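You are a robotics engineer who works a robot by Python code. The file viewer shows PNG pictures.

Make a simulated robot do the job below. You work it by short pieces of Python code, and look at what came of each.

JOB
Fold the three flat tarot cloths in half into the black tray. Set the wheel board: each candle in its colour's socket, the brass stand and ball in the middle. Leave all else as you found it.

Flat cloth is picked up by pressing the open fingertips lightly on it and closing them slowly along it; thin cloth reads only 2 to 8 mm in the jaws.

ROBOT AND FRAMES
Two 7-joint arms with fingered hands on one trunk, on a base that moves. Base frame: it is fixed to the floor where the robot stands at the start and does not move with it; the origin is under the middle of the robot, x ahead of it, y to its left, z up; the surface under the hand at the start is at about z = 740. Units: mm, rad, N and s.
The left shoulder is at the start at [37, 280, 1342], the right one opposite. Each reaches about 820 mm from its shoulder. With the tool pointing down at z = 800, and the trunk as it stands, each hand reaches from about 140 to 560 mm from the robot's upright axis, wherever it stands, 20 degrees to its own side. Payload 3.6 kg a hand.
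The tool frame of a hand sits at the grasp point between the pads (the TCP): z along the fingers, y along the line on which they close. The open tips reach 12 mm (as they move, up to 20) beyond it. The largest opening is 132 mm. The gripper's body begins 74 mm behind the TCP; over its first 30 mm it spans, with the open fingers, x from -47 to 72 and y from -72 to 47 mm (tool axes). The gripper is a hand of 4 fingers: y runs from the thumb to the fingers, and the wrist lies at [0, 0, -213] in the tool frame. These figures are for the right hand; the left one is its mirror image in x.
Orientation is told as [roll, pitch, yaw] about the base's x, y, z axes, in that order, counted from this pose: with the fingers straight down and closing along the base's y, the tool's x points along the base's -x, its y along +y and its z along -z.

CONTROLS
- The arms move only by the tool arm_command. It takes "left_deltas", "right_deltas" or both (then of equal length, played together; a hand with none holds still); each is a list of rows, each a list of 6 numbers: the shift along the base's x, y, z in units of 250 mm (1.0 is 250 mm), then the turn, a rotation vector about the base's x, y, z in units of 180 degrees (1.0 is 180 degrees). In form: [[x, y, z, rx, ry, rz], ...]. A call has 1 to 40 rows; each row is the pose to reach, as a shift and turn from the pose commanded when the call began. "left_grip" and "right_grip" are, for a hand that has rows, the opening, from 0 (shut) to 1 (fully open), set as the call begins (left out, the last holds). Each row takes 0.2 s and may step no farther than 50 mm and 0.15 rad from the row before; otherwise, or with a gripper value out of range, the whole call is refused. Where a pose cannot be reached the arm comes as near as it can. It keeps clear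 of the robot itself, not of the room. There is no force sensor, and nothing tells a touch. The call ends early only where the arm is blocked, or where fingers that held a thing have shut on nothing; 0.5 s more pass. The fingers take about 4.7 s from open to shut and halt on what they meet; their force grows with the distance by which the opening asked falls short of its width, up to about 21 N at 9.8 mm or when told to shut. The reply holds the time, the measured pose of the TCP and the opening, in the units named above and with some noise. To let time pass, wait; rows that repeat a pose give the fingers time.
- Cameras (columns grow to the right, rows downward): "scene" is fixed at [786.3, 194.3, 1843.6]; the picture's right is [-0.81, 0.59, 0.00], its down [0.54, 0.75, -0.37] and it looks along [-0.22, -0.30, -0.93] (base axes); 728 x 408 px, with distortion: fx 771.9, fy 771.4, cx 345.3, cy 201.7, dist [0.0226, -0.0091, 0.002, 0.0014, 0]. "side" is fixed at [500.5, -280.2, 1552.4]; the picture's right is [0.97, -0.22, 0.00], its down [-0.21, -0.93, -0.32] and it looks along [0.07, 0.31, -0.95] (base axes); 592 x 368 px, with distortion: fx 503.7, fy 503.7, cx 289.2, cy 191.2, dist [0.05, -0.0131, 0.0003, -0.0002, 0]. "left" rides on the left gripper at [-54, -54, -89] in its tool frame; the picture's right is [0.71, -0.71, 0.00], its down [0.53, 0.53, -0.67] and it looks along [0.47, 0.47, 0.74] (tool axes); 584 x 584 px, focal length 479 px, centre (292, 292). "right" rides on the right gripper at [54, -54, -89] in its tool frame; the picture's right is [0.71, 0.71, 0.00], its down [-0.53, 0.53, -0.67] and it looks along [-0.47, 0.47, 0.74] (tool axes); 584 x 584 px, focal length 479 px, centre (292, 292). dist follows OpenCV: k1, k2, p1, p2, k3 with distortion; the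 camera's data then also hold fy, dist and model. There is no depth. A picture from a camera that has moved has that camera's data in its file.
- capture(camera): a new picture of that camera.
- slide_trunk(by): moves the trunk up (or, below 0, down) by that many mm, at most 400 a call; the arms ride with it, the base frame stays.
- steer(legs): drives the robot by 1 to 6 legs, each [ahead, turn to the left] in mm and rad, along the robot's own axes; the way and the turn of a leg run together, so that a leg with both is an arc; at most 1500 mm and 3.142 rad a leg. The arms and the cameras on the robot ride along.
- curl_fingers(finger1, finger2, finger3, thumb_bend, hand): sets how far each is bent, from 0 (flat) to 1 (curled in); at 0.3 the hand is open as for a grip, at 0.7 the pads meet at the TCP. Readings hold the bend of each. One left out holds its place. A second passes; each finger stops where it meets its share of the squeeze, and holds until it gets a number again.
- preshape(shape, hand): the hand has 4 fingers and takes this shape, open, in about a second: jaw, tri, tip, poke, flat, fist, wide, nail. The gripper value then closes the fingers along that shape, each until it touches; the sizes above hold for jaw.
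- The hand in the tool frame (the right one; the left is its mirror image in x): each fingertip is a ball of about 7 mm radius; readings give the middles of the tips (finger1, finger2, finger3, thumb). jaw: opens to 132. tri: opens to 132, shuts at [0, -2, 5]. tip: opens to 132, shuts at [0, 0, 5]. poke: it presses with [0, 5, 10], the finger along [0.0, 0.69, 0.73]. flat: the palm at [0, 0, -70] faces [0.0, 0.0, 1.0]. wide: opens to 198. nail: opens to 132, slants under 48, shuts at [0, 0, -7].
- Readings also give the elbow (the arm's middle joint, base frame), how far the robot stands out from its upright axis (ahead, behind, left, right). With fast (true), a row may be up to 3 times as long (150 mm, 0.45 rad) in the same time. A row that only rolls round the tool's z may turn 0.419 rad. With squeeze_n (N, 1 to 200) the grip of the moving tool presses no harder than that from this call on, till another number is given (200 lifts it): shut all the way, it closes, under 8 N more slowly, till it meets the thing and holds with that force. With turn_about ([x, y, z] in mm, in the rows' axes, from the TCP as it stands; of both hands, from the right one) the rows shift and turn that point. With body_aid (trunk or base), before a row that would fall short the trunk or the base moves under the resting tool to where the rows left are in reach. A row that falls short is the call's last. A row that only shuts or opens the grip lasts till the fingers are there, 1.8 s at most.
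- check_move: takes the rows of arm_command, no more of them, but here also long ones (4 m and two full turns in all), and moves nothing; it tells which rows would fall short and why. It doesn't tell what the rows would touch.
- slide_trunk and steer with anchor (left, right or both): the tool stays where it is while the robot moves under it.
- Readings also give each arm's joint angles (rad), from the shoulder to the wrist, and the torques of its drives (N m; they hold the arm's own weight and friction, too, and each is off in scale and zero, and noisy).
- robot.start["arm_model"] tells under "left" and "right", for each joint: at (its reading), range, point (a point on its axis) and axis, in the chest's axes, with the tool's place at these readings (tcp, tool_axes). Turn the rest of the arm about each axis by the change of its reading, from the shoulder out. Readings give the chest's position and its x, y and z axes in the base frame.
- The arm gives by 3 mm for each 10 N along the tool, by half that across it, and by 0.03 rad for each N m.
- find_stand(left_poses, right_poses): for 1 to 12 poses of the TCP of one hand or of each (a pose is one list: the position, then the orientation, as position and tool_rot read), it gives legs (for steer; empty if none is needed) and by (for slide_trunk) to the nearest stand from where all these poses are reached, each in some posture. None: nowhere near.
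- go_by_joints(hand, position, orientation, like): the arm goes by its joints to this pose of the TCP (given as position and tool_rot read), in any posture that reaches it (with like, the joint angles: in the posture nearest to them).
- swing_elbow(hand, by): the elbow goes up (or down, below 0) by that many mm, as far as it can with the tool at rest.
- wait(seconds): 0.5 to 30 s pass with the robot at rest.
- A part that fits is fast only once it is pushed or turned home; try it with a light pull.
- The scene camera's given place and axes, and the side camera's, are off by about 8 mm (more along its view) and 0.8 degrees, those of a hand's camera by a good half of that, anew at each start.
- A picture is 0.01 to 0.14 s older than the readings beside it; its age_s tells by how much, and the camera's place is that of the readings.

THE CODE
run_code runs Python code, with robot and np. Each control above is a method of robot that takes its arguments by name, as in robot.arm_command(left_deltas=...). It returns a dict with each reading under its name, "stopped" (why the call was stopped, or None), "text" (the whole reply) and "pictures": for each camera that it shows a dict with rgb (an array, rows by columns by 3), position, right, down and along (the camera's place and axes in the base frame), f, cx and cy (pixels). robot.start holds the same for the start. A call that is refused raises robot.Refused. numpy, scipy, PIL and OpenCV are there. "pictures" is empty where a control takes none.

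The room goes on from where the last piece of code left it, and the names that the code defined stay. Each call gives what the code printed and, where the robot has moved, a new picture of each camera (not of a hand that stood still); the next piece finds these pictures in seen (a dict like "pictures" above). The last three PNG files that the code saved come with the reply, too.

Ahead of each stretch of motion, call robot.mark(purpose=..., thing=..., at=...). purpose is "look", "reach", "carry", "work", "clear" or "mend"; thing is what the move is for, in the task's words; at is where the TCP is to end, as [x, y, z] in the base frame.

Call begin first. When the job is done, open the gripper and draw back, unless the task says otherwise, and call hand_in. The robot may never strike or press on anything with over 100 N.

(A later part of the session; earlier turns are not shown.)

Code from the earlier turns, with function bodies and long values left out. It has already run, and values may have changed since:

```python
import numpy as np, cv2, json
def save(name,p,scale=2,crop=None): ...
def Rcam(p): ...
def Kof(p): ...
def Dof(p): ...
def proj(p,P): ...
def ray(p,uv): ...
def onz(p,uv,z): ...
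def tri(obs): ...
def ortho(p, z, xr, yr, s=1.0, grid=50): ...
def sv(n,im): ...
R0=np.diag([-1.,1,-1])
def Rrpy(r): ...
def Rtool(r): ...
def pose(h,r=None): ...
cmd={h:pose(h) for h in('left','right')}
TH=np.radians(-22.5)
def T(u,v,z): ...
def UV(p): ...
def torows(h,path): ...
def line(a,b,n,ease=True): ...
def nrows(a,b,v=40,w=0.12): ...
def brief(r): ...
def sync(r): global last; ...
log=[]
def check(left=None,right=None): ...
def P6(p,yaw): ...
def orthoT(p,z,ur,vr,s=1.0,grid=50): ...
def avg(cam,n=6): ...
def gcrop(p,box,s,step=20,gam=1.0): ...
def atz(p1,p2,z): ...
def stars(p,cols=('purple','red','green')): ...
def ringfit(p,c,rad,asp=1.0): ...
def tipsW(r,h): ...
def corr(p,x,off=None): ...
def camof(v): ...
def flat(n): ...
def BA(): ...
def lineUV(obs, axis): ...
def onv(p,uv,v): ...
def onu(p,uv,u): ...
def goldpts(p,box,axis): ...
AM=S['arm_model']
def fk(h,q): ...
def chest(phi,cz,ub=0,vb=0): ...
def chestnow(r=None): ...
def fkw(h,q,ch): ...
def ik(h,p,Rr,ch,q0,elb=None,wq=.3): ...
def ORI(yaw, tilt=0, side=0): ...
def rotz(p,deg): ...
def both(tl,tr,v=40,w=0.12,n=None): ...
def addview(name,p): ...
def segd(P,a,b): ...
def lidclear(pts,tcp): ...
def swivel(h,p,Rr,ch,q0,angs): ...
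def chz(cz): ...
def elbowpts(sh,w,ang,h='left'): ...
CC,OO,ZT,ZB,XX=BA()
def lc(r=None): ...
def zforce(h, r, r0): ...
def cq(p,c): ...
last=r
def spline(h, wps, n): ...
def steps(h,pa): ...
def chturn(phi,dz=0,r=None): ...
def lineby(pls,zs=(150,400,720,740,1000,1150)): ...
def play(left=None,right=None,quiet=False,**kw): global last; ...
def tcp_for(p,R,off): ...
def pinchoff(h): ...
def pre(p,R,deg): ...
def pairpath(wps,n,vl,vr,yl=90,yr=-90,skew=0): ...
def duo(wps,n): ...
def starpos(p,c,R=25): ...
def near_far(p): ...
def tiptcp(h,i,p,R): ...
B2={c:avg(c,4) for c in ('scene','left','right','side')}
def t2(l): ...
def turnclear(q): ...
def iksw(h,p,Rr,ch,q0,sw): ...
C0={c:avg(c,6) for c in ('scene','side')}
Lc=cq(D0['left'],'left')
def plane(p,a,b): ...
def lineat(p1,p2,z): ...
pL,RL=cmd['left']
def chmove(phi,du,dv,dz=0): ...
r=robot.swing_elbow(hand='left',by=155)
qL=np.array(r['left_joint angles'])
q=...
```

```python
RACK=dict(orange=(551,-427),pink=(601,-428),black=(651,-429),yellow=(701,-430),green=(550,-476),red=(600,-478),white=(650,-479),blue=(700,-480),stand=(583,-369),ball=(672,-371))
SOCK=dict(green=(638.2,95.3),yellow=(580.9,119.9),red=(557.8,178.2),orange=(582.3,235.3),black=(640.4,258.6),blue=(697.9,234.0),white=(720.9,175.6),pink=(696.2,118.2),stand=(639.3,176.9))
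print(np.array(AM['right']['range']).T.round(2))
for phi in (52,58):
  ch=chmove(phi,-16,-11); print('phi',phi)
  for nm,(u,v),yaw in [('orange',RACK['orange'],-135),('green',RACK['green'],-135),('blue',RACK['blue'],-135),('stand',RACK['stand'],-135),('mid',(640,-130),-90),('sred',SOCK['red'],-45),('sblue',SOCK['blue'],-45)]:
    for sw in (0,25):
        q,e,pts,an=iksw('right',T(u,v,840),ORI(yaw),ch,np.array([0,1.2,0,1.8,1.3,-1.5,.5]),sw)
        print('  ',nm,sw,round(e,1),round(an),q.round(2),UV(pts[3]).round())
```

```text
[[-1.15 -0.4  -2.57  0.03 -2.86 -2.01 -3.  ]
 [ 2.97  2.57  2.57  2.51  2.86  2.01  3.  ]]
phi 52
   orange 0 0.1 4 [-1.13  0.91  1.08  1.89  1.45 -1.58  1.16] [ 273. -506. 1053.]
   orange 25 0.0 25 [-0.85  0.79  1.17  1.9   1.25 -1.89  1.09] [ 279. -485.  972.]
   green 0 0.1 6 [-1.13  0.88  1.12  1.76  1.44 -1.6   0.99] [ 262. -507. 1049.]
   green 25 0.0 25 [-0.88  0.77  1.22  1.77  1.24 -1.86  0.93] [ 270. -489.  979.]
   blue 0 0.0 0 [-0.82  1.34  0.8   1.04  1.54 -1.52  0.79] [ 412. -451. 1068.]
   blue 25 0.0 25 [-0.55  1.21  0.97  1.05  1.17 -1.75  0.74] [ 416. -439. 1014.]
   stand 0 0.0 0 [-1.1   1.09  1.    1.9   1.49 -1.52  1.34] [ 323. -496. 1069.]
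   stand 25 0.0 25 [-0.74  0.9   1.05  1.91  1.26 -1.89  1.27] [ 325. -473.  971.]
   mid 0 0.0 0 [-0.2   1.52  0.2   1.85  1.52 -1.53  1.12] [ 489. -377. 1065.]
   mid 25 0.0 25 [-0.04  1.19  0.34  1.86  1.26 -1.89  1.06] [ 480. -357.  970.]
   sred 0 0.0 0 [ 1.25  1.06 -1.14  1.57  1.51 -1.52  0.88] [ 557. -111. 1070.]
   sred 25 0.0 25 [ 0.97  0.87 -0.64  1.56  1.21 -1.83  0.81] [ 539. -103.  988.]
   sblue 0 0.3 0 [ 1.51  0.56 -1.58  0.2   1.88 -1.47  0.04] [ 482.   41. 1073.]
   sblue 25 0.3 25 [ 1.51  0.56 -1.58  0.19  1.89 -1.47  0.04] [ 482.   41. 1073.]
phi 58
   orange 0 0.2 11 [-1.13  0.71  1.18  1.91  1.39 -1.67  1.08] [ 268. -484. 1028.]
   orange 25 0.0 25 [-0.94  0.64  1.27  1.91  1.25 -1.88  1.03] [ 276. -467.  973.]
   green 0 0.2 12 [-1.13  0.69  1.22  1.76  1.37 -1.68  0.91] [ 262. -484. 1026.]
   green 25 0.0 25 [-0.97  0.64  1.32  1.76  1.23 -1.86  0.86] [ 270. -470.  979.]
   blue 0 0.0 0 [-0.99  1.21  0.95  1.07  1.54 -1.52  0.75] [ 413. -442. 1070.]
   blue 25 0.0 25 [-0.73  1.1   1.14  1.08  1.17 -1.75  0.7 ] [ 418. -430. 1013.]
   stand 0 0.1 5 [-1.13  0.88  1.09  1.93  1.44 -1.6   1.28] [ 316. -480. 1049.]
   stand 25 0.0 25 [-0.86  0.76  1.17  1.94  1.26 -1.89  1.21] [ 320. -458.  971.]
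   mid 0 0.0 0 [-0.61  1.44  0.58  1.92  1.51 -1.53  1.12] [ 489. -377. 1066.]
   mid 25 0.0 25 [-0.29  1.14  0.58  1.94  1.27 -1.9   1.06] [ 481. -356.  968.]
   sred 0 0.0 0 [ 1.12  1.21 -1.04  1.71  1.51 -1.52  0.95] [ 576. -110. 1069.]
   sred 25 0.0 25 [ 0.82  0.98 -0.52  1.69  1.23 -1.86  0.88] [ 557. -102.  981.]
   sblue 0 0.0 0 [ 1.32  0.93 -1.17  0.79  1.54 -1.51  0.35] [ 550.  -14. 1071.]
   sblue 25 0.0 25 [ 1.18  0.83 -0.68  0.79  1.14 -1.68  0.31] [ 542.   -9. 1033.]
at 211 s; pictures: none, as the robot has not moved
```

```python
F3=np.array([-95.9,0.3,-10.5])
def toolM(Rr): return Rr.as_matrix()@R0
def f3pose(u,v,z,Rr): return (T(u,v,z+7)-toolM(Rr)@F3,Rr)
RS=ORI(-90,22,35)
for c in ((662,-125,748),(680,-125,748),(598,-238,750),(622,-238,750)):
    p,_=f3pose(*c,RS); M=toolM(RS)
    print(c,'tcp',UV(p).round(),[UV(p+M@np.array(t)).round().tolist() for t in last['right_fingertips']],'cam',UV(p+M@[54,-54,-89]).round(),'knuckle thumb',UV(p+M@[0,-60,-25]).round(),'f3 base',UV(p+M@[-40,0,-85]).round())
    q,e,pts,an=iksw('right',p,RS,chestnow(),np.array(last['right_joint angles']),10); print('   ',round(e,1),q.round(2),round(np.linalg.norm(pts[5]-pts[1])),UV(pts[3]).round(),UV(pts[5]).round())
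a=spline('right',[(.6,f3pose(650,-135,815,RS)[0],ORI(-90,20,27)),(1,*f3pose(662,-125,778,RS))],11)
print(steps('right',a),check(None,a)[:300])
print([UV(p+toolM(R_)@F3).round().tolist() for p,R_ in a])
```

```text
(662, -125, 748) tcp [644. -40. 798.] [[623.0, 32.0, 851.0], [667.0, -38.0, 802.0], [662.0, -125.0, 755.0], [625.0, -37.0, 784.0]] cam [555. -47. 874.] knuckle thumb [581. -55. 794.] f3 base [ 627. -122.  841.]
    0.0 [ 1.13  0.73 -1.07  1.26  1.5  -0.79  0.62] 519 [ 368. -357.  995.] [ 579. -163.  960.]
(680, -125, 748) tcp [662. -40. 798.] [[641.0, 32.0, 851.0], [685.0, -38.0, 802.0], [680.0, -125.0, 755.0], [643.0, -37.0, 784.0]] cam [573. -47. 874.] knuckle thumb [599. -55. 794.] f3 base [ 645. -122.  841.]
    0.0 [ 1.16  0.69 -1.08  1.14  1.57 -0.8   0.53] 536 [ 373. -343.  998.] [ 597. -163.  960.]
(598, -238, 750) tcp [ 580. -153.  800.] [[559.0, -81.0, 853.0], [603.0, -151.0, 804.0], [598.0, -238.0, 757.0], [561.0, -150.0, 786.0]] cam [ 491. -160.  876.] knuckle thumb [ 517. -168.  796.] f3 base [ 563. -235.  843.]
    0.0 [ 0.82  1.04 -0.84  1.65  1.48 -0.84  0.6 ] 450 [ 298. -465.  985.] [ 515. -276.  962.]
(622, -238, 750) tcp [ 604. -153.  800.] [[583.0, -81.0, 853.0], [627.0, -151.0, 804.0], [622.0, -238.0, 757.0], [585.0, -150.0, 786.0]] cam [ 515. -160.  876.] knuckle thumb [ 541. -168.  796.] f3 base [ 587. -235.  843.]
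    0.0 [ 0.88  1.01 -0.87  1.53  1.54 -0.85  0.52] 473 [ 311. -452.  988.] [ 539. -276.  962.]
(np.float64(45.7), 0.089) every row is in reach
right fingertips at the last pose, as now bent (base frame): [[588.0, -209.0, 882.0], [603.0, -290.0, 833.0], [565.0, -368.0, 785.0], [564.0, -273.0, 815.0]]
[[553.0, -321.0, 870.0], [572.0, -281.0, 864.0], [592.0, -239.0, 858.0], [611.0, -199.0, 851.0], [628.0, -166.0, 843.0], [640.0, -145.0, 836.0], [648.0, -137.0, 830.0], [654.0, -132.0, 820.0], [658.0, -129.0, 807.0], [661.0, -126.0, 795.0], [662.0, -125.0, 785.0]]
at 211 s; pictures: scene, side
```

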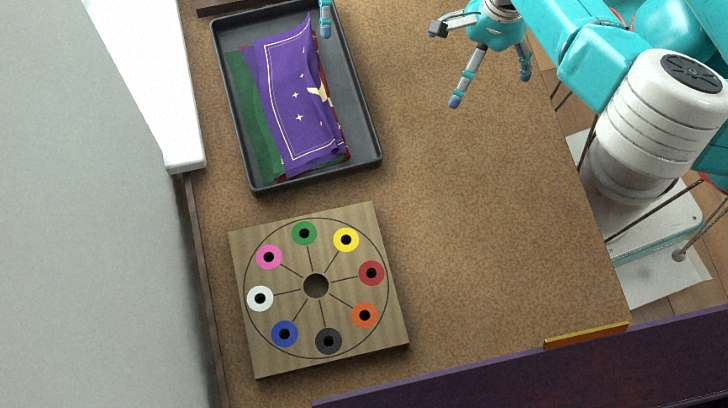

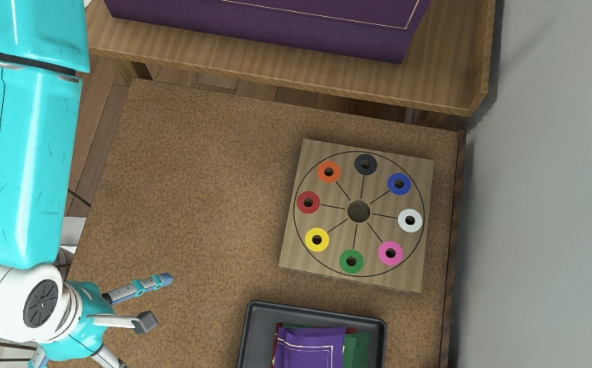

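```python
RS=ORI(-90,11,35)
a=spline('right',[(.62,f3pose(650,-137,818,RS)[0],ORI(-90,11,27)),(1,*f3pose(662,-125,768,RS))],13)
print(steps('right',a),check(None,a)[:30])
robot.mark(purpose="reach",thing="green tarot cloth, upper edge to even up",at=list(map(float,a[-1][0])))
r=play(right=a)
E0={c:avg(c,4) for c in ('scene','right')}
Rc=cq(E0['right'],'right')
sv('a',orthoT(Rc,749,(600,730),(-220,20),4,25))
tp=tipsW(r,'right'); print([UV(t).round(1).tolist() for t in tp])
```

```text
(np.float64(37.6), 0.07) every row is in reach
right fi
t 213.7 stopped None base [0.6, 11.6, -0.261] chest [14.8, 7.8, 1077.9]
  left [284.5, -193.5, 890.0] uv [336.89 -69.9  890.  ] [-0.122, 0.014, 0.473] w 130.7 elb [358.8, 87.0, 1209.9]
  right [588.4, -286.4, 821.2] uv [653.21 -39.43 821.2 ] [0.231, 0.595, -1.831] w 32.4 elb [225.0, -430.0, 976.0]
[[642.1, 32.9, 877.1], [676.6, -36.6, 821.1], [662.4, -124.1, 776.0], [632.1, -35.9, 811.4]]
at 214 s; pictures: scene, right, side, a.png
```

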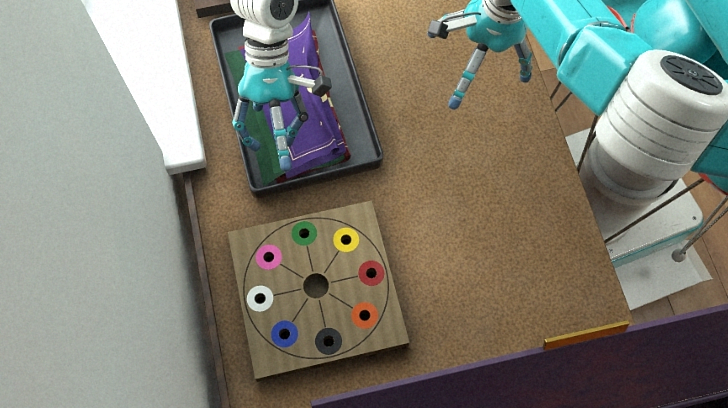

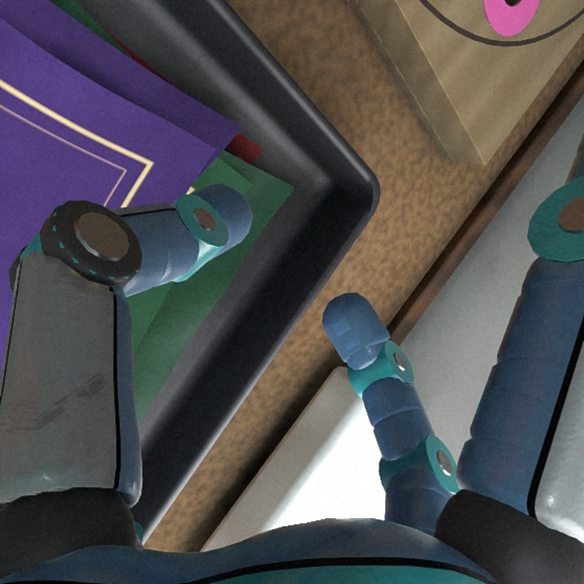

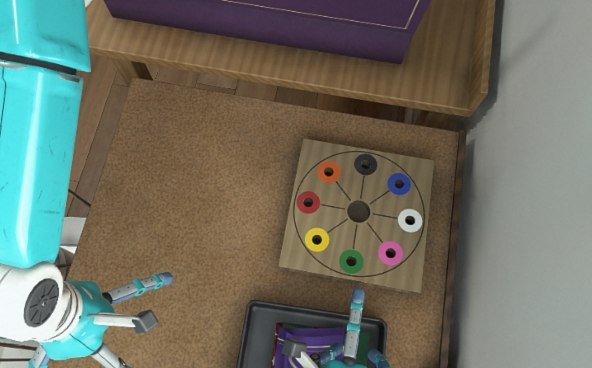

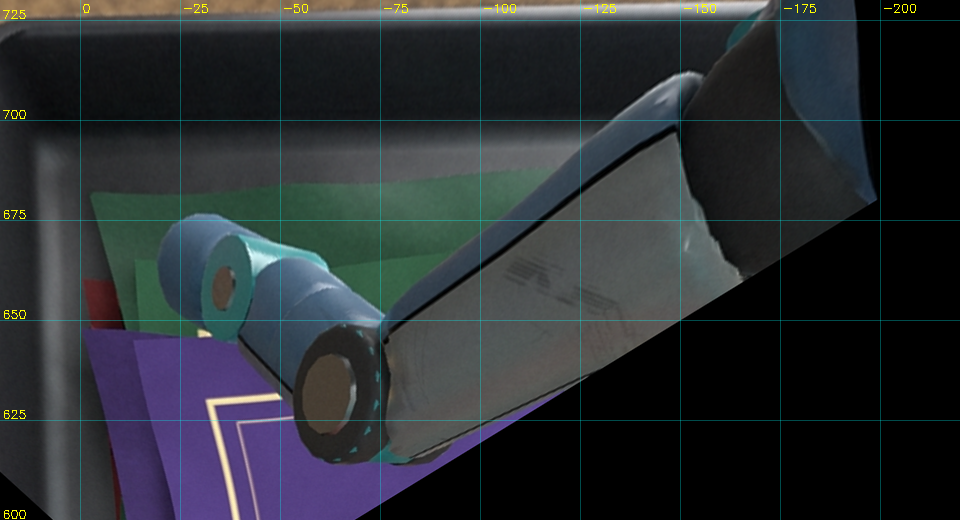

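```python
r0=last
a=line(cmd['right'],f3pose(663.5,-124,747.5,RS),4)
robot.mark(purpose="work",thing="green tarot cloth, even up its upper edge",at=list(map(float,a[-1][0])))
r=play(right=a)
print('cmd z',cmd['right'][0][2].round(1),'meas',r['right_position'][2],'F',zforce('right',r,r0),r['right_bend'],r['right_fingertips'][2],UV(tipsW(r,'right')[2]).round(1))
```

```text
t 215.1 stopped None base [0.6, 11.6, -0.261] chest [14.2, 8.2, 1077.8]
  left [284.2, -193.3, 890.1] uv [336.54 -69.83 890.1 ] [-0.124, 0.012, 0.473] w 130.7 elb [358.8, 87.0, 1209.9]
  right [590.3, -286.1, 801.7] uv [654.85 -38.42 801.7 ] [0.231, 0.594, -1.834] w 32.4 elb [225.9, -424.1, 968.8]
cmd z 800.0 meas 801.7 F [-1.83 -0.82  3.54] [0.09, 0.6, 0.06, 0.61] [-95.9, 0.3, -10.5] [ 663.8 -123.2  756.6]
at 215 s; pictures: scene, right, side
```

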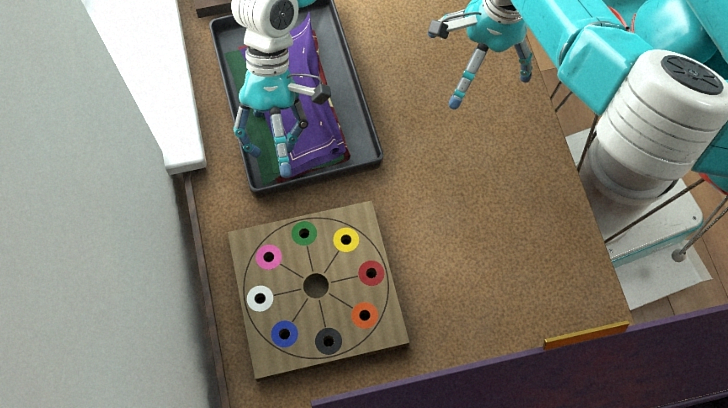

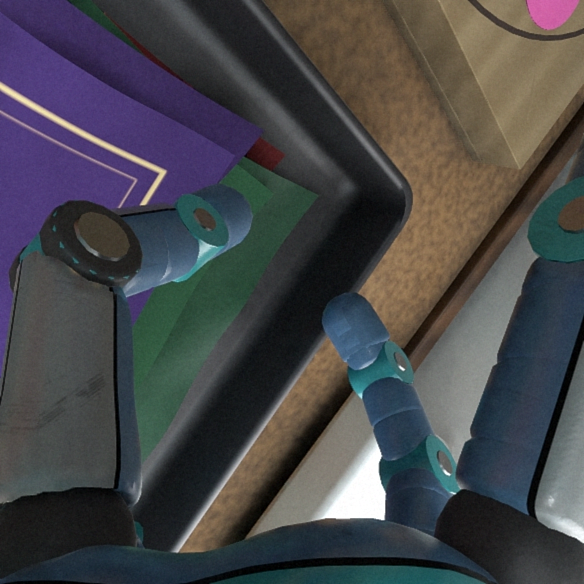

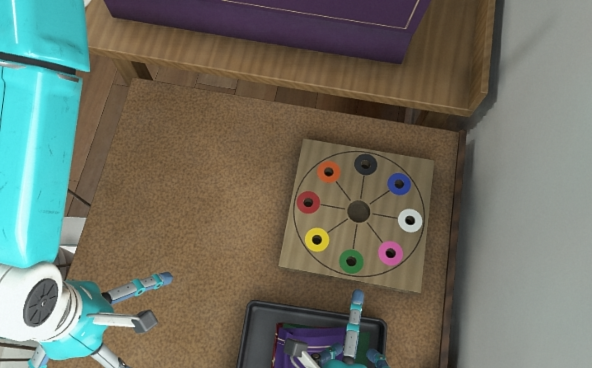

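```python
E1={c:avg(c,3) for c in ('scene','right')}
a=line(cmd['right'],f3pose(672.5,-124,747.5,RS),3)
r=play(right=a)
print('cmd z',cmd['right'][0][2].round(1),'meas',r['right_position'][2],'F',zforce('right',r,r0),UV(tipsW(r,'right')[2]).round(1))
E2={c:avg(c,3) for c in ('scene','right')}
from PIL import Image
def hcat(*ims):
    ims=[np.array(i) for i in ims]; h=max(i.shape[0] for i in ims)
    return np.hstack([np.pad(i,((0,h-i.shape[0]),(0,4),(0,0))) for i in ims])
def vcat(*ims):
    ims=[np.array(i) for i in ims]; w=max(i.shape[1] for i in ims)
    return np.vstack([np.pad(i,((0,4),(0,w-i.shape[1]),(0,0))) for i in ims])
sv('a',vcat(*[orthoT(cq(E['right'],'right'),749,(620,710),(-200,20),4,25) for E in (E1,E2)]))
sv('b',vcat(*[orthoT(cq(E['scene'],'scene'),749,(600,720),(-310,20),3,25) for E in (E1,E2)]))
```

```text
t 216.1 stopped None base [0.6, 11.6, -0.261] chest [14.3, 8.2, 1077.8]
  left [284.2, -193.3, 890.1] uv [336.54 -69.83 890.1 ] [-0.124, 0.014, 0.473] w 130.7 elb [358.8, 86.2, 1210.1]
  right [598.4, -289.5, 801.7] uv [663.64 -38.47 801.7 ] [0.23, 0.59, -1.836] w 32.4 elb [233.0, -416.0, 974.0]
cmd z 800.0 meas 801.7 F [-2.17 -1.18  2.97] [ 672.8 -124.5  756.1]
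at 216 s; pictures: scene, right, side, a.png, b.png
```

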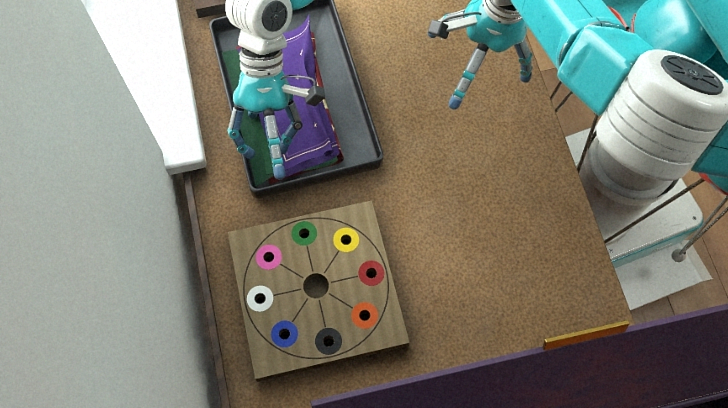

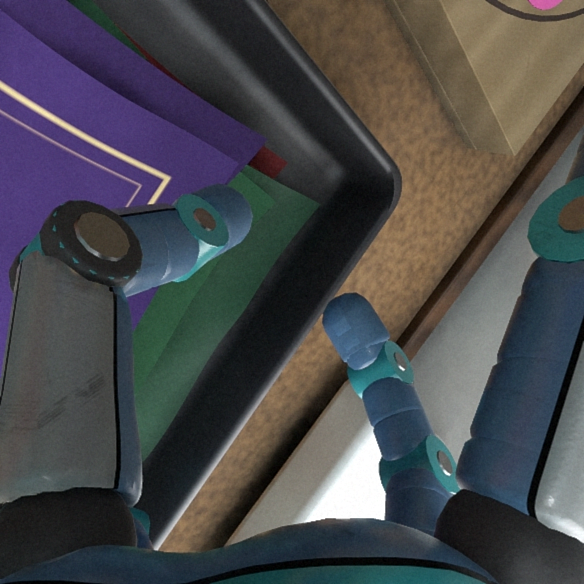

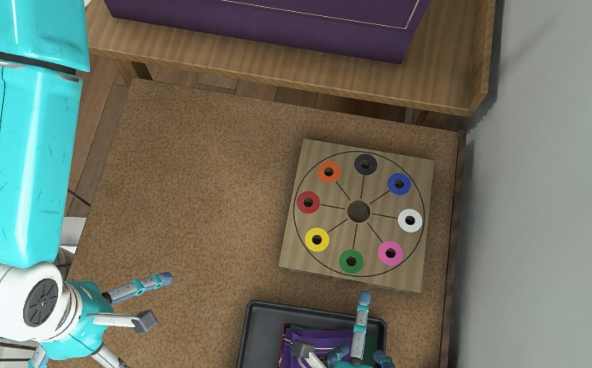

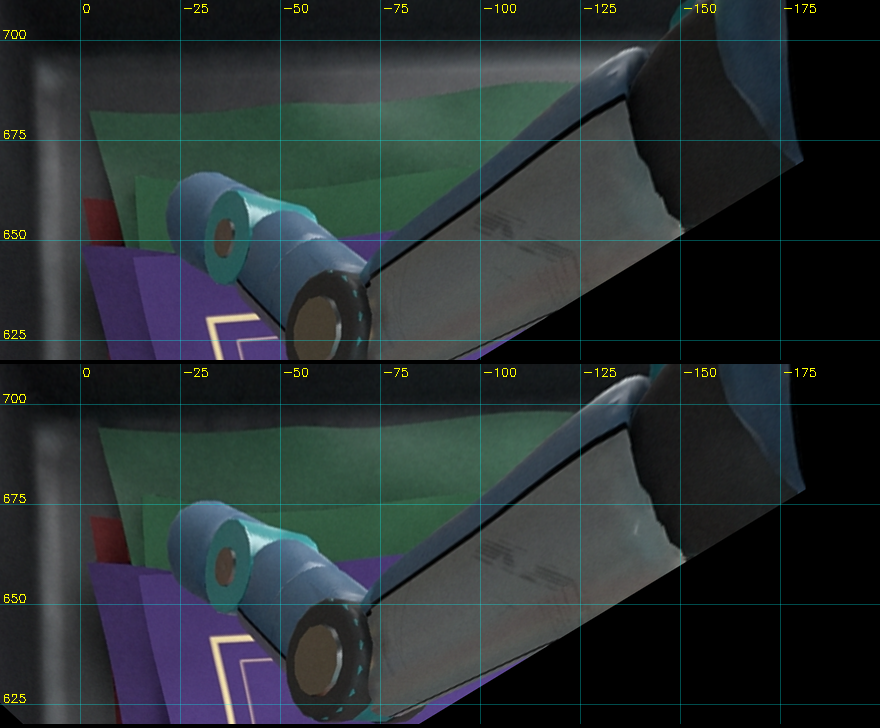

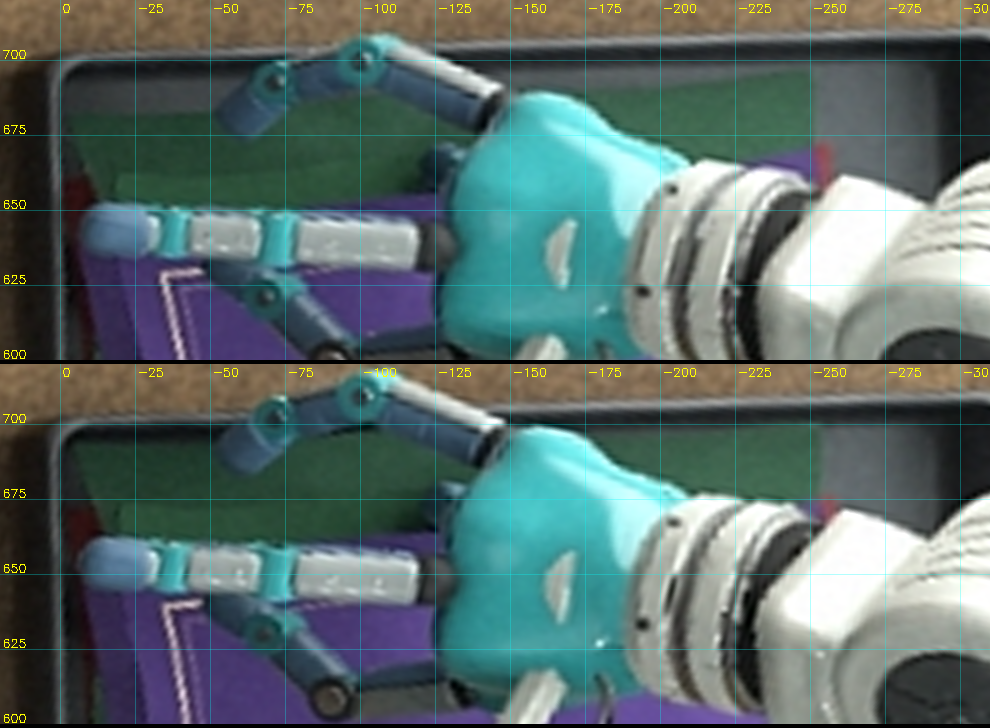

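```python
a=line(cmd['right'],f3pose(663,-124,747.5,RS),2)
robot.mark(purpose="mend",thing="stack of cloths, back off the tray's wall",at=list(map(float,a[-1][0])))
r=play(right=a,quiet=True)
a=spline('right',[(.3,*f3pose(655,-135,785,RS)),(.75,*f3pose(570,-232,805,RS)),(1,*f3pose(556,-245,796,RS))],9)
print(steps('right',a),check(None,a)[:30])
robot.mark(purpose="reach",thing="purple tarot cloth, its raised fold",at=list(map(float,a[-1][0])))
r=play(right=a)
E3={c:avg(c,3) for c in ('scene','right')}
sv('a',orthoT(cq(E3['scene'],'scene'),778,(490,730),(-320,30),2.8,25))
```

```text
(np.float64(49.6), 0.0) every row is in reach
right fi
t 219.2 stopped None base [0.6, 11.6, -0.261] chest [14.6, 8.0, 1077.2]
  left [284.5, -193.4, 890.0] uv [336.85 -69.8  890.  ] [-0.122, 0.014, 0.473] w 130.7 elb [359.2, 87.1, 1210.2]
  right [444.4, -356.3, 848.8] uv [ 546.92 -159.11  848.8 ] [0.232, 0.598, -1.831] w 32.4 elb [94.1, -539.0, 970.1]
at 219 s; pictures: scene, right, side, a.png
```

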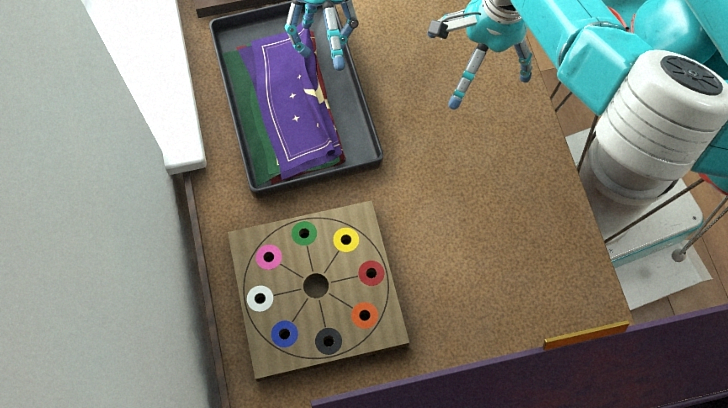

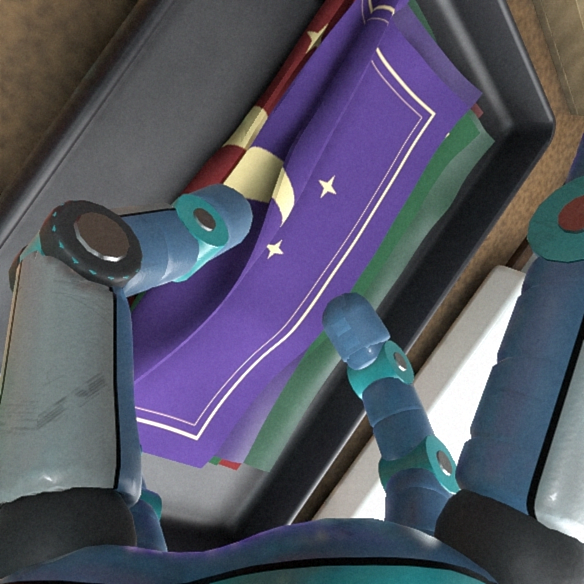

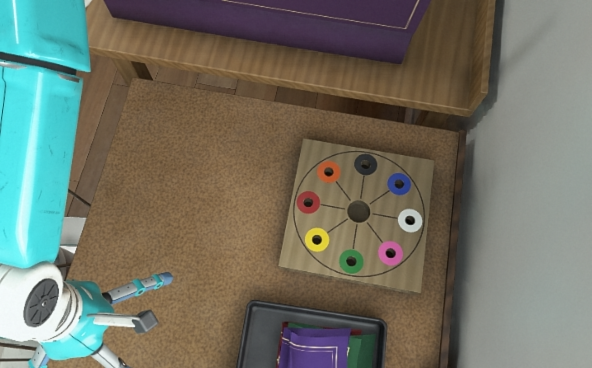

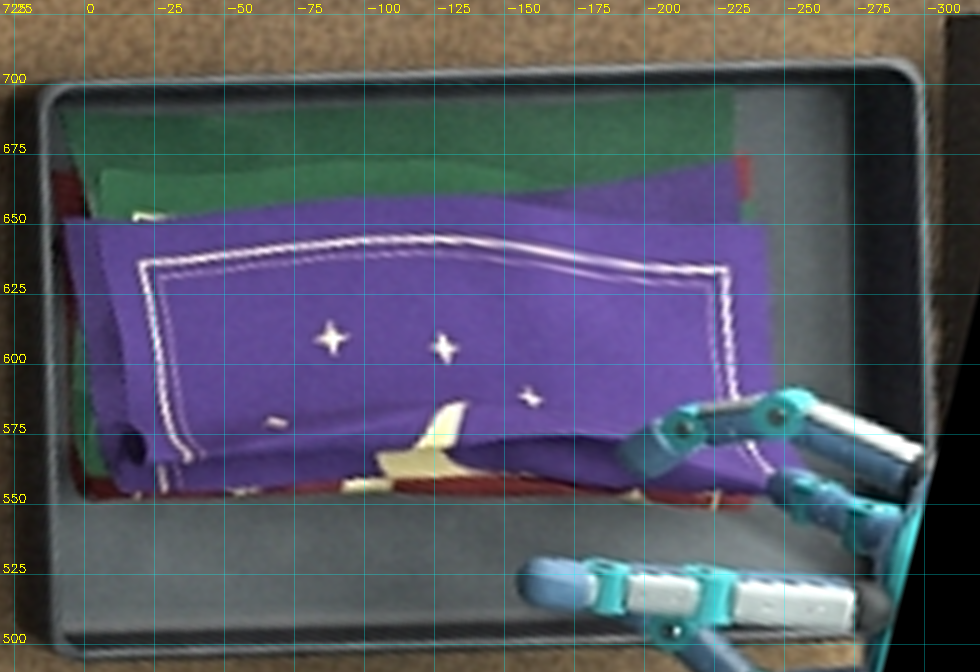

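```python
r0=last
d=f3pose(558,-243,749.5,RS)
a=line(cmd['right'],d,6)+[d]+line(d,f3pose(560,-235,815,RS),5)
print(steps('right',a),check(None,a)[:30])
robot.mark(purpose="work",thing="purple tarot cloth, press the fold flat",at=list(map(float,d[0])))
r=play(right=a)
E4={c:avg(c,3) for c in ('scene','right')}
sv('a',orthoT(cq(E4['scene'],'scene'),751,(490,730),(-320,30),2.8,25))
```

```text
(np.float64(15.7), 0.0) every row is in reach
right fi
t 222.0 stopped None base [0.6, 11.6, -0.261] chest [14.5, 7.9, 1077.4]
  left [284.4, -193.4, 889.9] uv [336.76 -69.84 889.9 ] [-0.122, 0.014, 0.473] w 130.7 elb [359.2, 87.1, 1210.2]
  right [451.7, -348.9, 867.9] uv [ 550.83 -149.48  867.9 ] [0.232, 0.597, -1.831] w 32.4 elb [105.0, -538.1, 980.0]
at 222 s; pictures: scene, right, side, a.png
```

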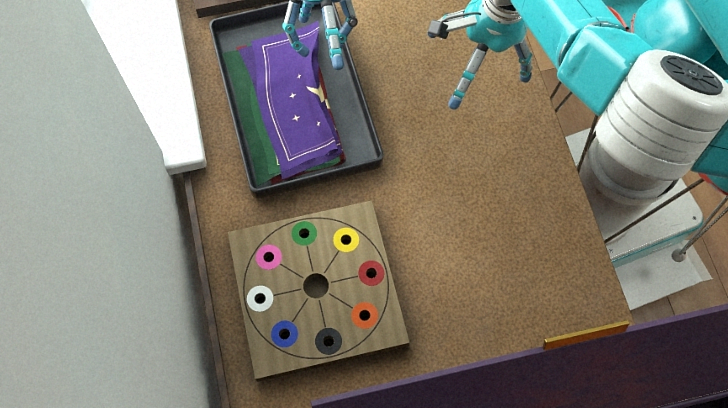

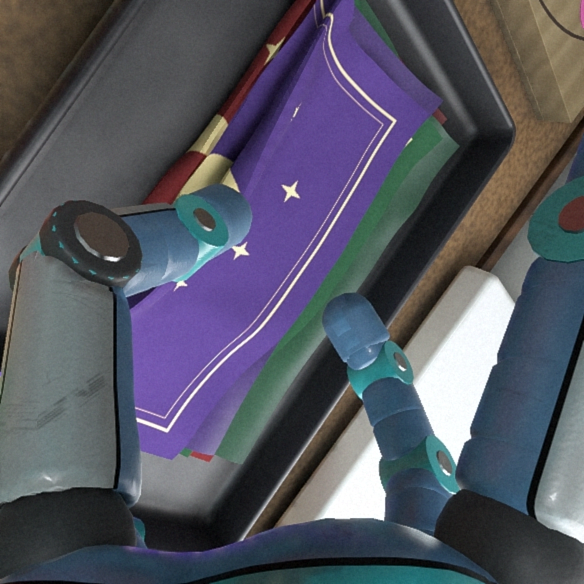

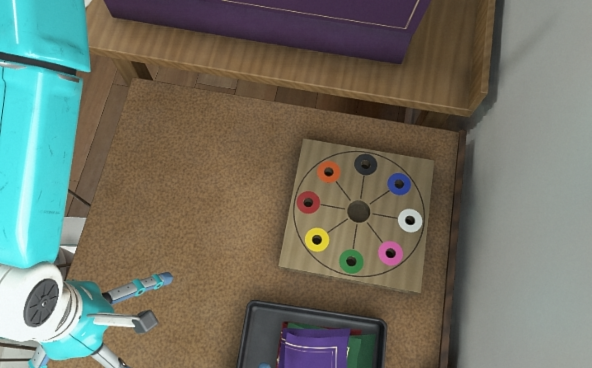

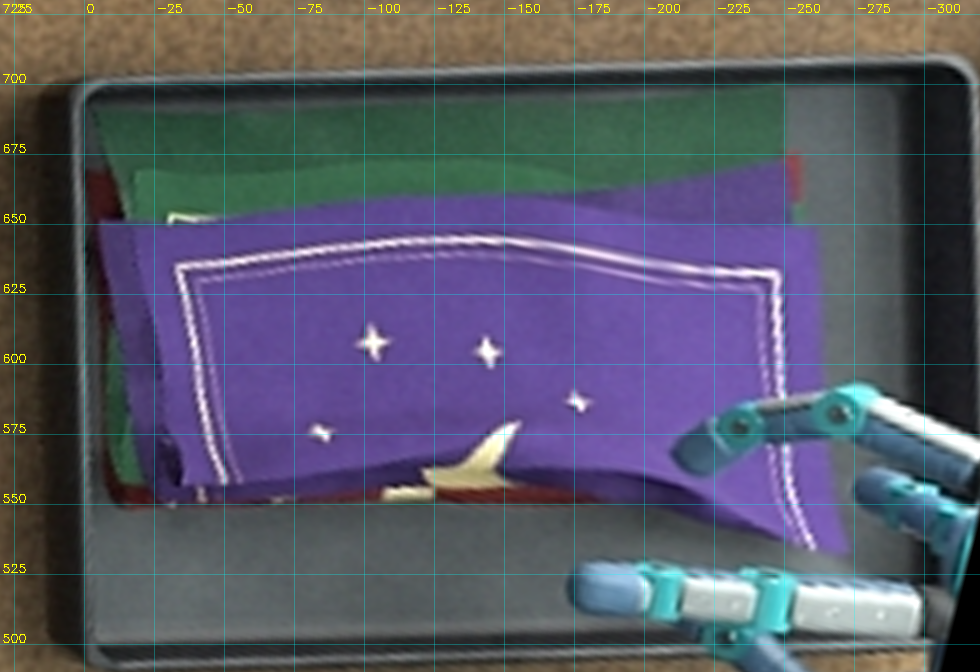

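```python
P=T(625,-250,905)
robot.mark(purpose="reach",thing="candles in the rack",at=list(map(float,P)))
keep=cmd['right']
r=robot.preshape(shape='jaw',hand='right'); sync(r); cmd['right']=keep
a=spline('right',[(1,P,ORI(-120))],10)
print(steps('right',a),check(None,a)[:200])
r=play(right=a,right_grip=0.28)
print(r['right_joint angles'],r['right_fingertips'],r['right_bend'])
q=np.array(r['right_joint angles'])
for phi in (20,35,50,58):
    q,e,pts,an=iksw('right',*cmd['right'],chmove(phi,-16*(phi-8)/50,-11*(phi-8)/50),q,12); print(phi,round(e,1),q.round(2),UV(pts[3]).round())
F0=avg('right',5)
```

```text
(np.float64(15.5), 0.102) every row is in reach
right fingertips at the last pose, as now bent (base frame): [[537.0, -428.0, 898.0], [526.0, -526.0, 900.0], [428.0, -512.0, 898.0], [439.0, -413.0, 900.0]]
t 225.4 stopped None base [0.6, 11.6, -0.261] chest [14.6, 7.8, 1077.4]
  left [284.4, -193.5, 889.9] uv [336.8  -69.94 889.9 ] [-0.122, 0.012, 0.473] w 130.7 elb [359.2, 87.1, 1210.2]
  right [482.2, -469.5, 905.2] uv [ 625.16 -249.23  905.2 ] [0.0, 0.001, -2.487] w 37.8 elb [198.2, -495.8, 1065.2]
[1.293, 0.874, -0.84, 1.126, 1.342, -1.784, 1.11] [[23.8, -0.1, 5.3], [-0.4, 23.6, 5.6], [-23.6, 0.5, 4.9], [0.5, -25.3, 4.7]] [0.6, 0.6, 0.6, 0.58]
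20 0.0 [ 1.04  1.23 -0.72  1.45  1.46 -1.76  1.27] [ 398. -422. 1066.]
35 0.0 [ 0.32  1.47 -0.04  1.71  1.51 -1.79  1.37] [ 417. -442. 1057.]
50 0.0 [-0.62  1.36  0.85  1.88  1.53 -1.79  1.39] [ 421. -445. 1055.]
58 0.0 [-0.91  1.18  1.11  1.95  1.53 -1.79  1.36] [ 415. -440. 1056.]
at 225 s; pictures: scene, right, side
```

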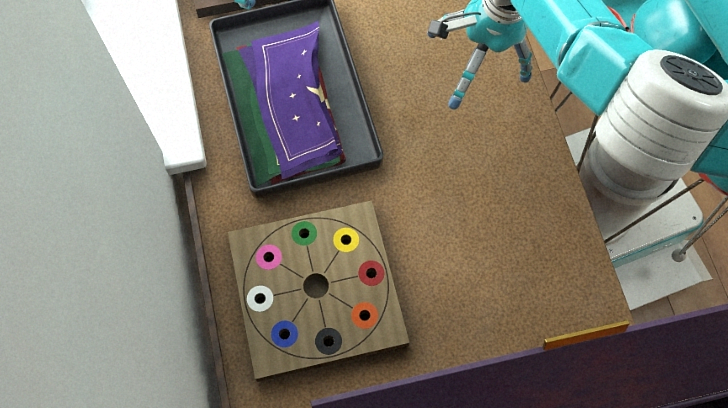

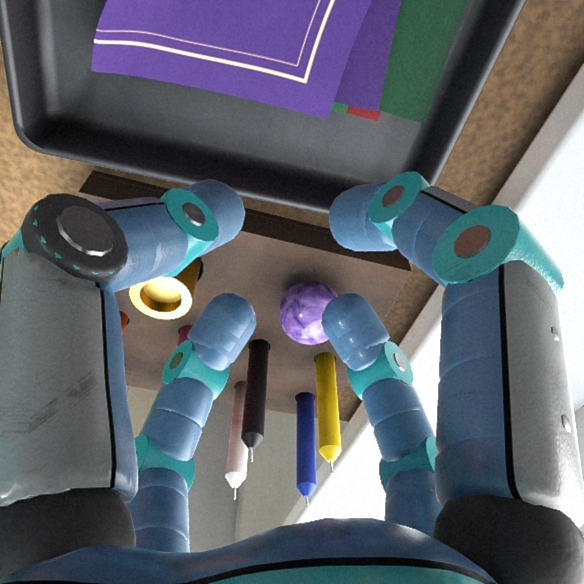

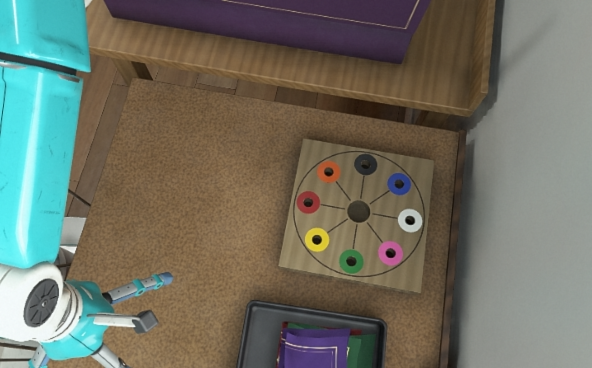

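```python
robot.mark(purpose="reach",thing="stand that reaches both the candle rack and the wheel board",at=list(map(float,cmd['right'][0])))
r=robot.steer(legs=[[-20,float(np.radians(50.5))]],anchor='right'); sync(r); brief(r); lc()
print(r['text'][-200:]); phi0=np.degrees(r['robot x, y, heading'][2]-TH); print('phi',phi0,UV(np.r_[r['robot x, y, heading'][:2],0]))
a,R,pts=fkw('right',r['right_joint angles'],chestnow()); print('shoulder',UV(pts[1]).round(),r['right_joint angles'])
```

```text
t 238.9 stopped None base [12.7, -26.8, 0.641] chest [22.1, -19.4, 1077.9]
  left [319.9, 104.8, 890.1] uv [255.44 219.24 890.1 ] [-0.124, 0.01, 1.389] w 130.7 elb [163.2, 359.8, 1172.2]
  right [495.6, -455.0, 905.7] uv [ 632.   -230.71  905.7 ] [0.004, 0.0, -2.463] w 38.2 elb [274.1, -437.1, 1306.0]
  lid clear 33 elbow uv [  13.  395. 1172.] swivel -19 q [1.888, 0.305, -1.482, 1.794, -1.478, 1.234, 1.037]
eading: [12.7, -26.8, 0.641]
stands out: [420.0, 260.0, 340.0, 690.0]
chest position: [22.1, -19.4, 1077.9]
chest axes: [[0.7988, 0.5986, -0.0601], [-0.5996, 0.8003, 0.0001], [0.0482, 0.0359, 0.9982]]
phi 59.22659466788577 [ 21.99 -19.9    0.  ]
shoulder [ 285. -127. 1081.] [0.574, 2.56, -1.443, 2.044, 2.327, -0.801, 0.908]
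at 239 s; pictures: scene, right, left, side
```

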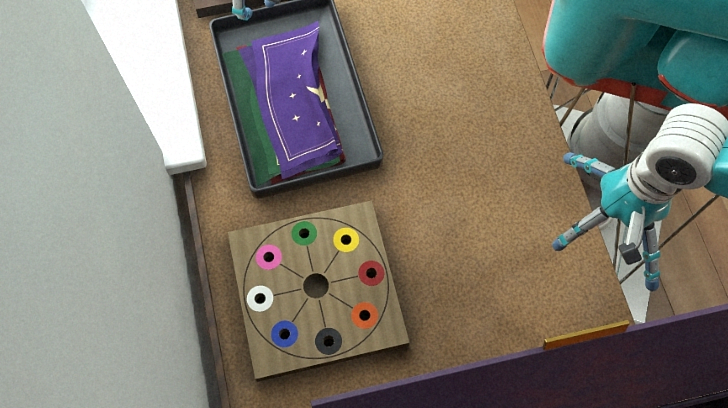

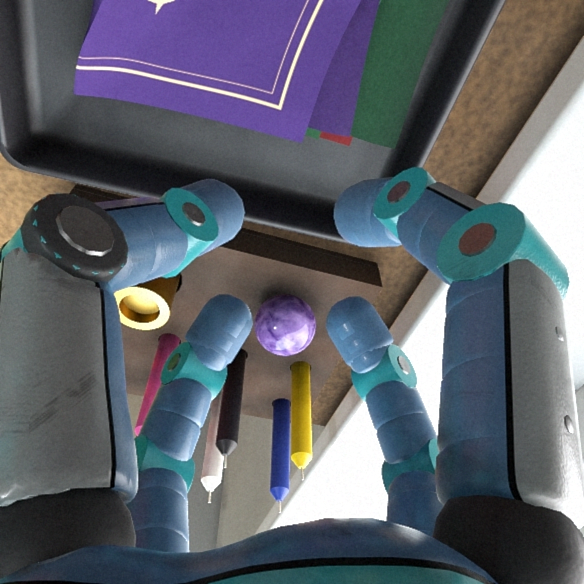

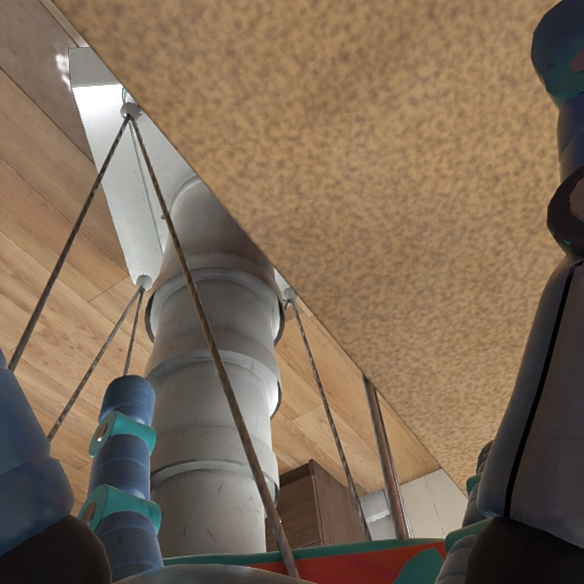

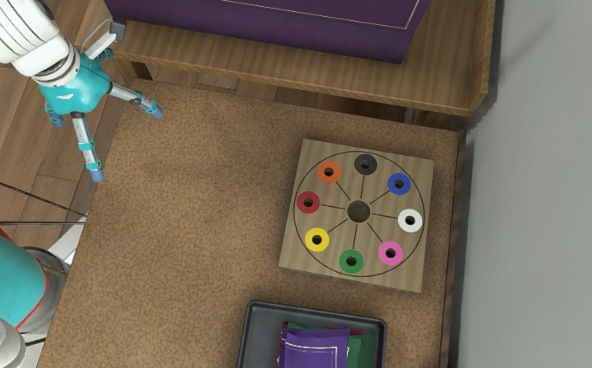

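```python
G0={c:avg(c,5) for c in ('scene','side','left','right')}
sv('a',gcrop(G0['scene'],(510,0,660,160),6,10,0.8))
sv('b',gcrop(G0['left'],(300,300,480,560),3.5,20,0.8))
def lin(h,tp,n=None):
    a=cmd[h]; n=n or max(2,int(np.ceil(max(np.linalg.norm(tp[0]-a[0])/30,(tp[1]*a[1].inv()).magnitude()/.09))))
    return line(a,tp,n)
for nm in ('yellow','orange','green','blue'):
    print(nm,check(None,lin('right',(T(*RACK[nm],890),ORI(-135))))[:330].split('\n')[0])
for nm in ('blue','red'):
    print(nm,check(None,lin('right',(T(*SOCK[nm],880),ORI(-45))))[:330].split('\n')[0])
d=(np.abs(G0['scene']['rgb'].astype(int)-C0['scene']['rgb'].astype(int)).max(2)*3).clip(0,255).astype(np.uint8)
sv('c',np.dstack([d]*3))
```

```text
yellow every row is in reach
orange right hand would fall short: row 1, 2, 3, 4, 5, 6, 7, 8 (row 1: joint 2 at its end (1 is at the shoulder); short by 13.0 mm and 0.017 rad; another posture of the arm reaches the last pose; with body_aid the robot looks for a place from which the rows are in reach)
green right hand would fall short: row 1, 2, 3, 4, 5, 6, 7, 8, 9 (row 1: joint 2 at its end (1 is at the shoulder); short by 13.0 mm and 0.017 rad; another posture of the arm reaches the last pose; with body_aid the robot looks for a place from which the rows are in reach)
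blue every row is in reach
blue every row is in reach
red every row is in reach
at 239 s; pictures: scene, side, a.png, b.png, c.png
```

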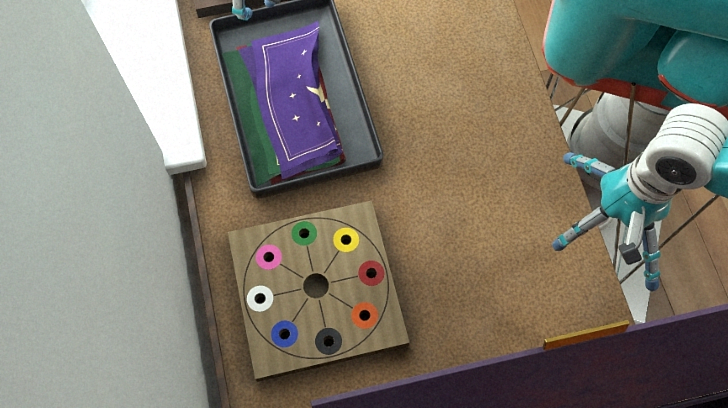

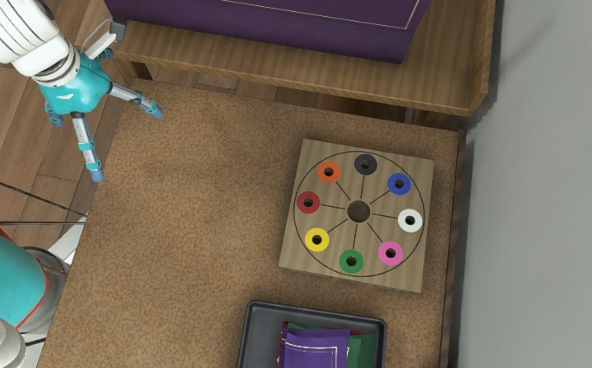

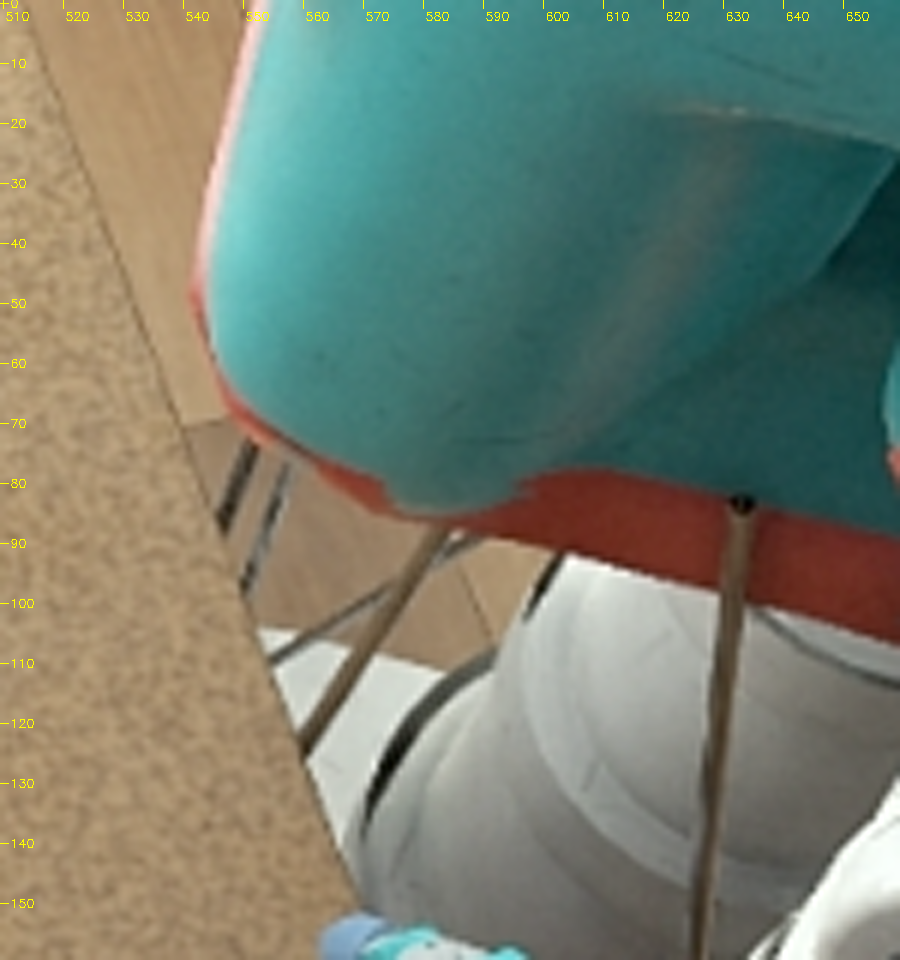

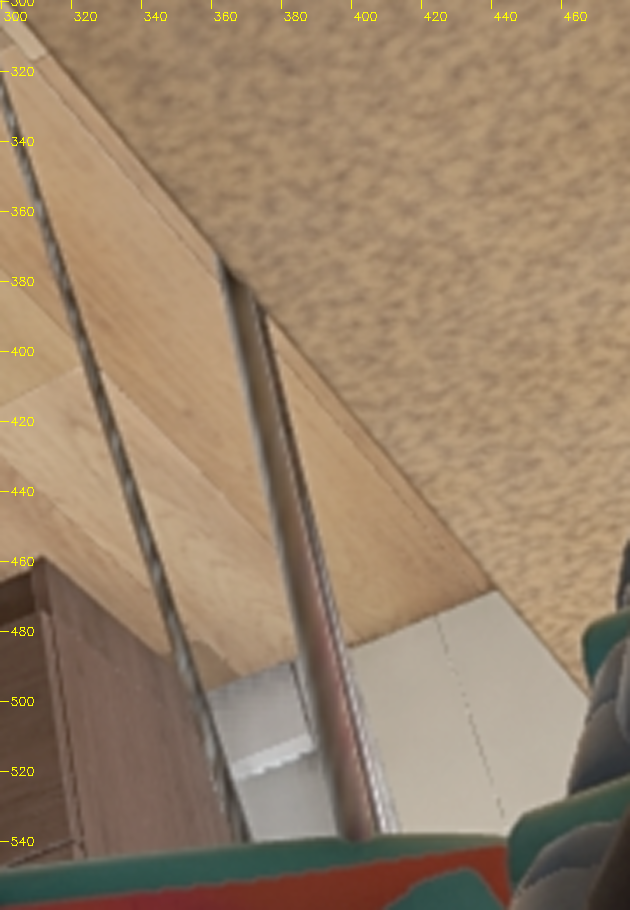

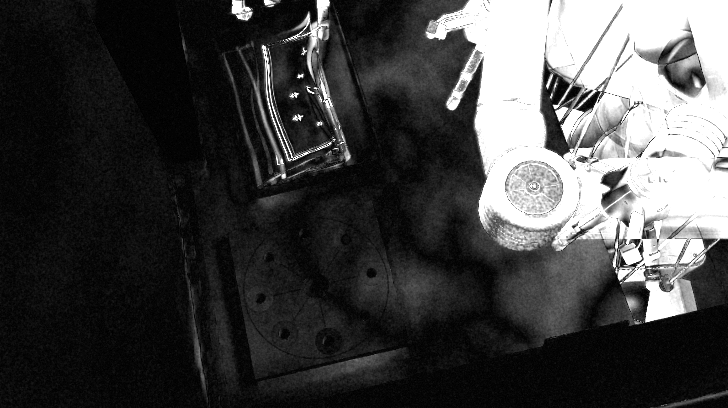

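```python
S=cq(G0['scene'],'scene'); Lc=cq(G0['left'],'left')
p1=plane(S,(583,87),(559.5,125)); p2=plane(Lc,(366.5,380),(401,538))
print([UV(lineat(p1,p2,z)).round() for z in (700,741,900)], UV(np.ravel(onz(S,(559.5,125),741))).round(),UV(np.ravel(onz(Lc,(366.5,380),741))).round())
p1=plane(S,(551.5,73),(546,88)); p2=plane(Lc,(373,388),(410,538)); print([UV(lineat(p1,p2,z)).round() for z in (700,741,900)])
sv('a',gcrop(G0['right'],(100,260,380,530),3.6,20,0.8))
sv('b',gcrop(F0,(100,260,380,530),3.6,20,0.8))
sv('c',gcrop(B2['right'],(100,260,380,540),3.6,20,0.8))
print(CC)
```

```text
[array([202.,   3., 700.]), array([199.,   3., 741.]), array([189.,  -1., 900.])] [204.   7. 741.] [202.   9. 741.]
[array([ 169., -104.,  700.]), array([ 164., -114.,  741.]), array([ 144., -153.,  900.])]
{'scene': array([ 0.01,  0.01, -0.01, -7.8 , -2.15,  3.33]), 'side': array([-0.  ,  0.  ,  0.  ,  0.25, -0.23, 11.58]), 'left': array([-0.  ,  0.  , -0.01, -0.1 , -0.89, -0.23]), 'right': array([-0.  , -0.  ,  0.01, -0.04, -0.94, -5.76])}
at 239 s; pictures: a.png, b.png, c.png
```

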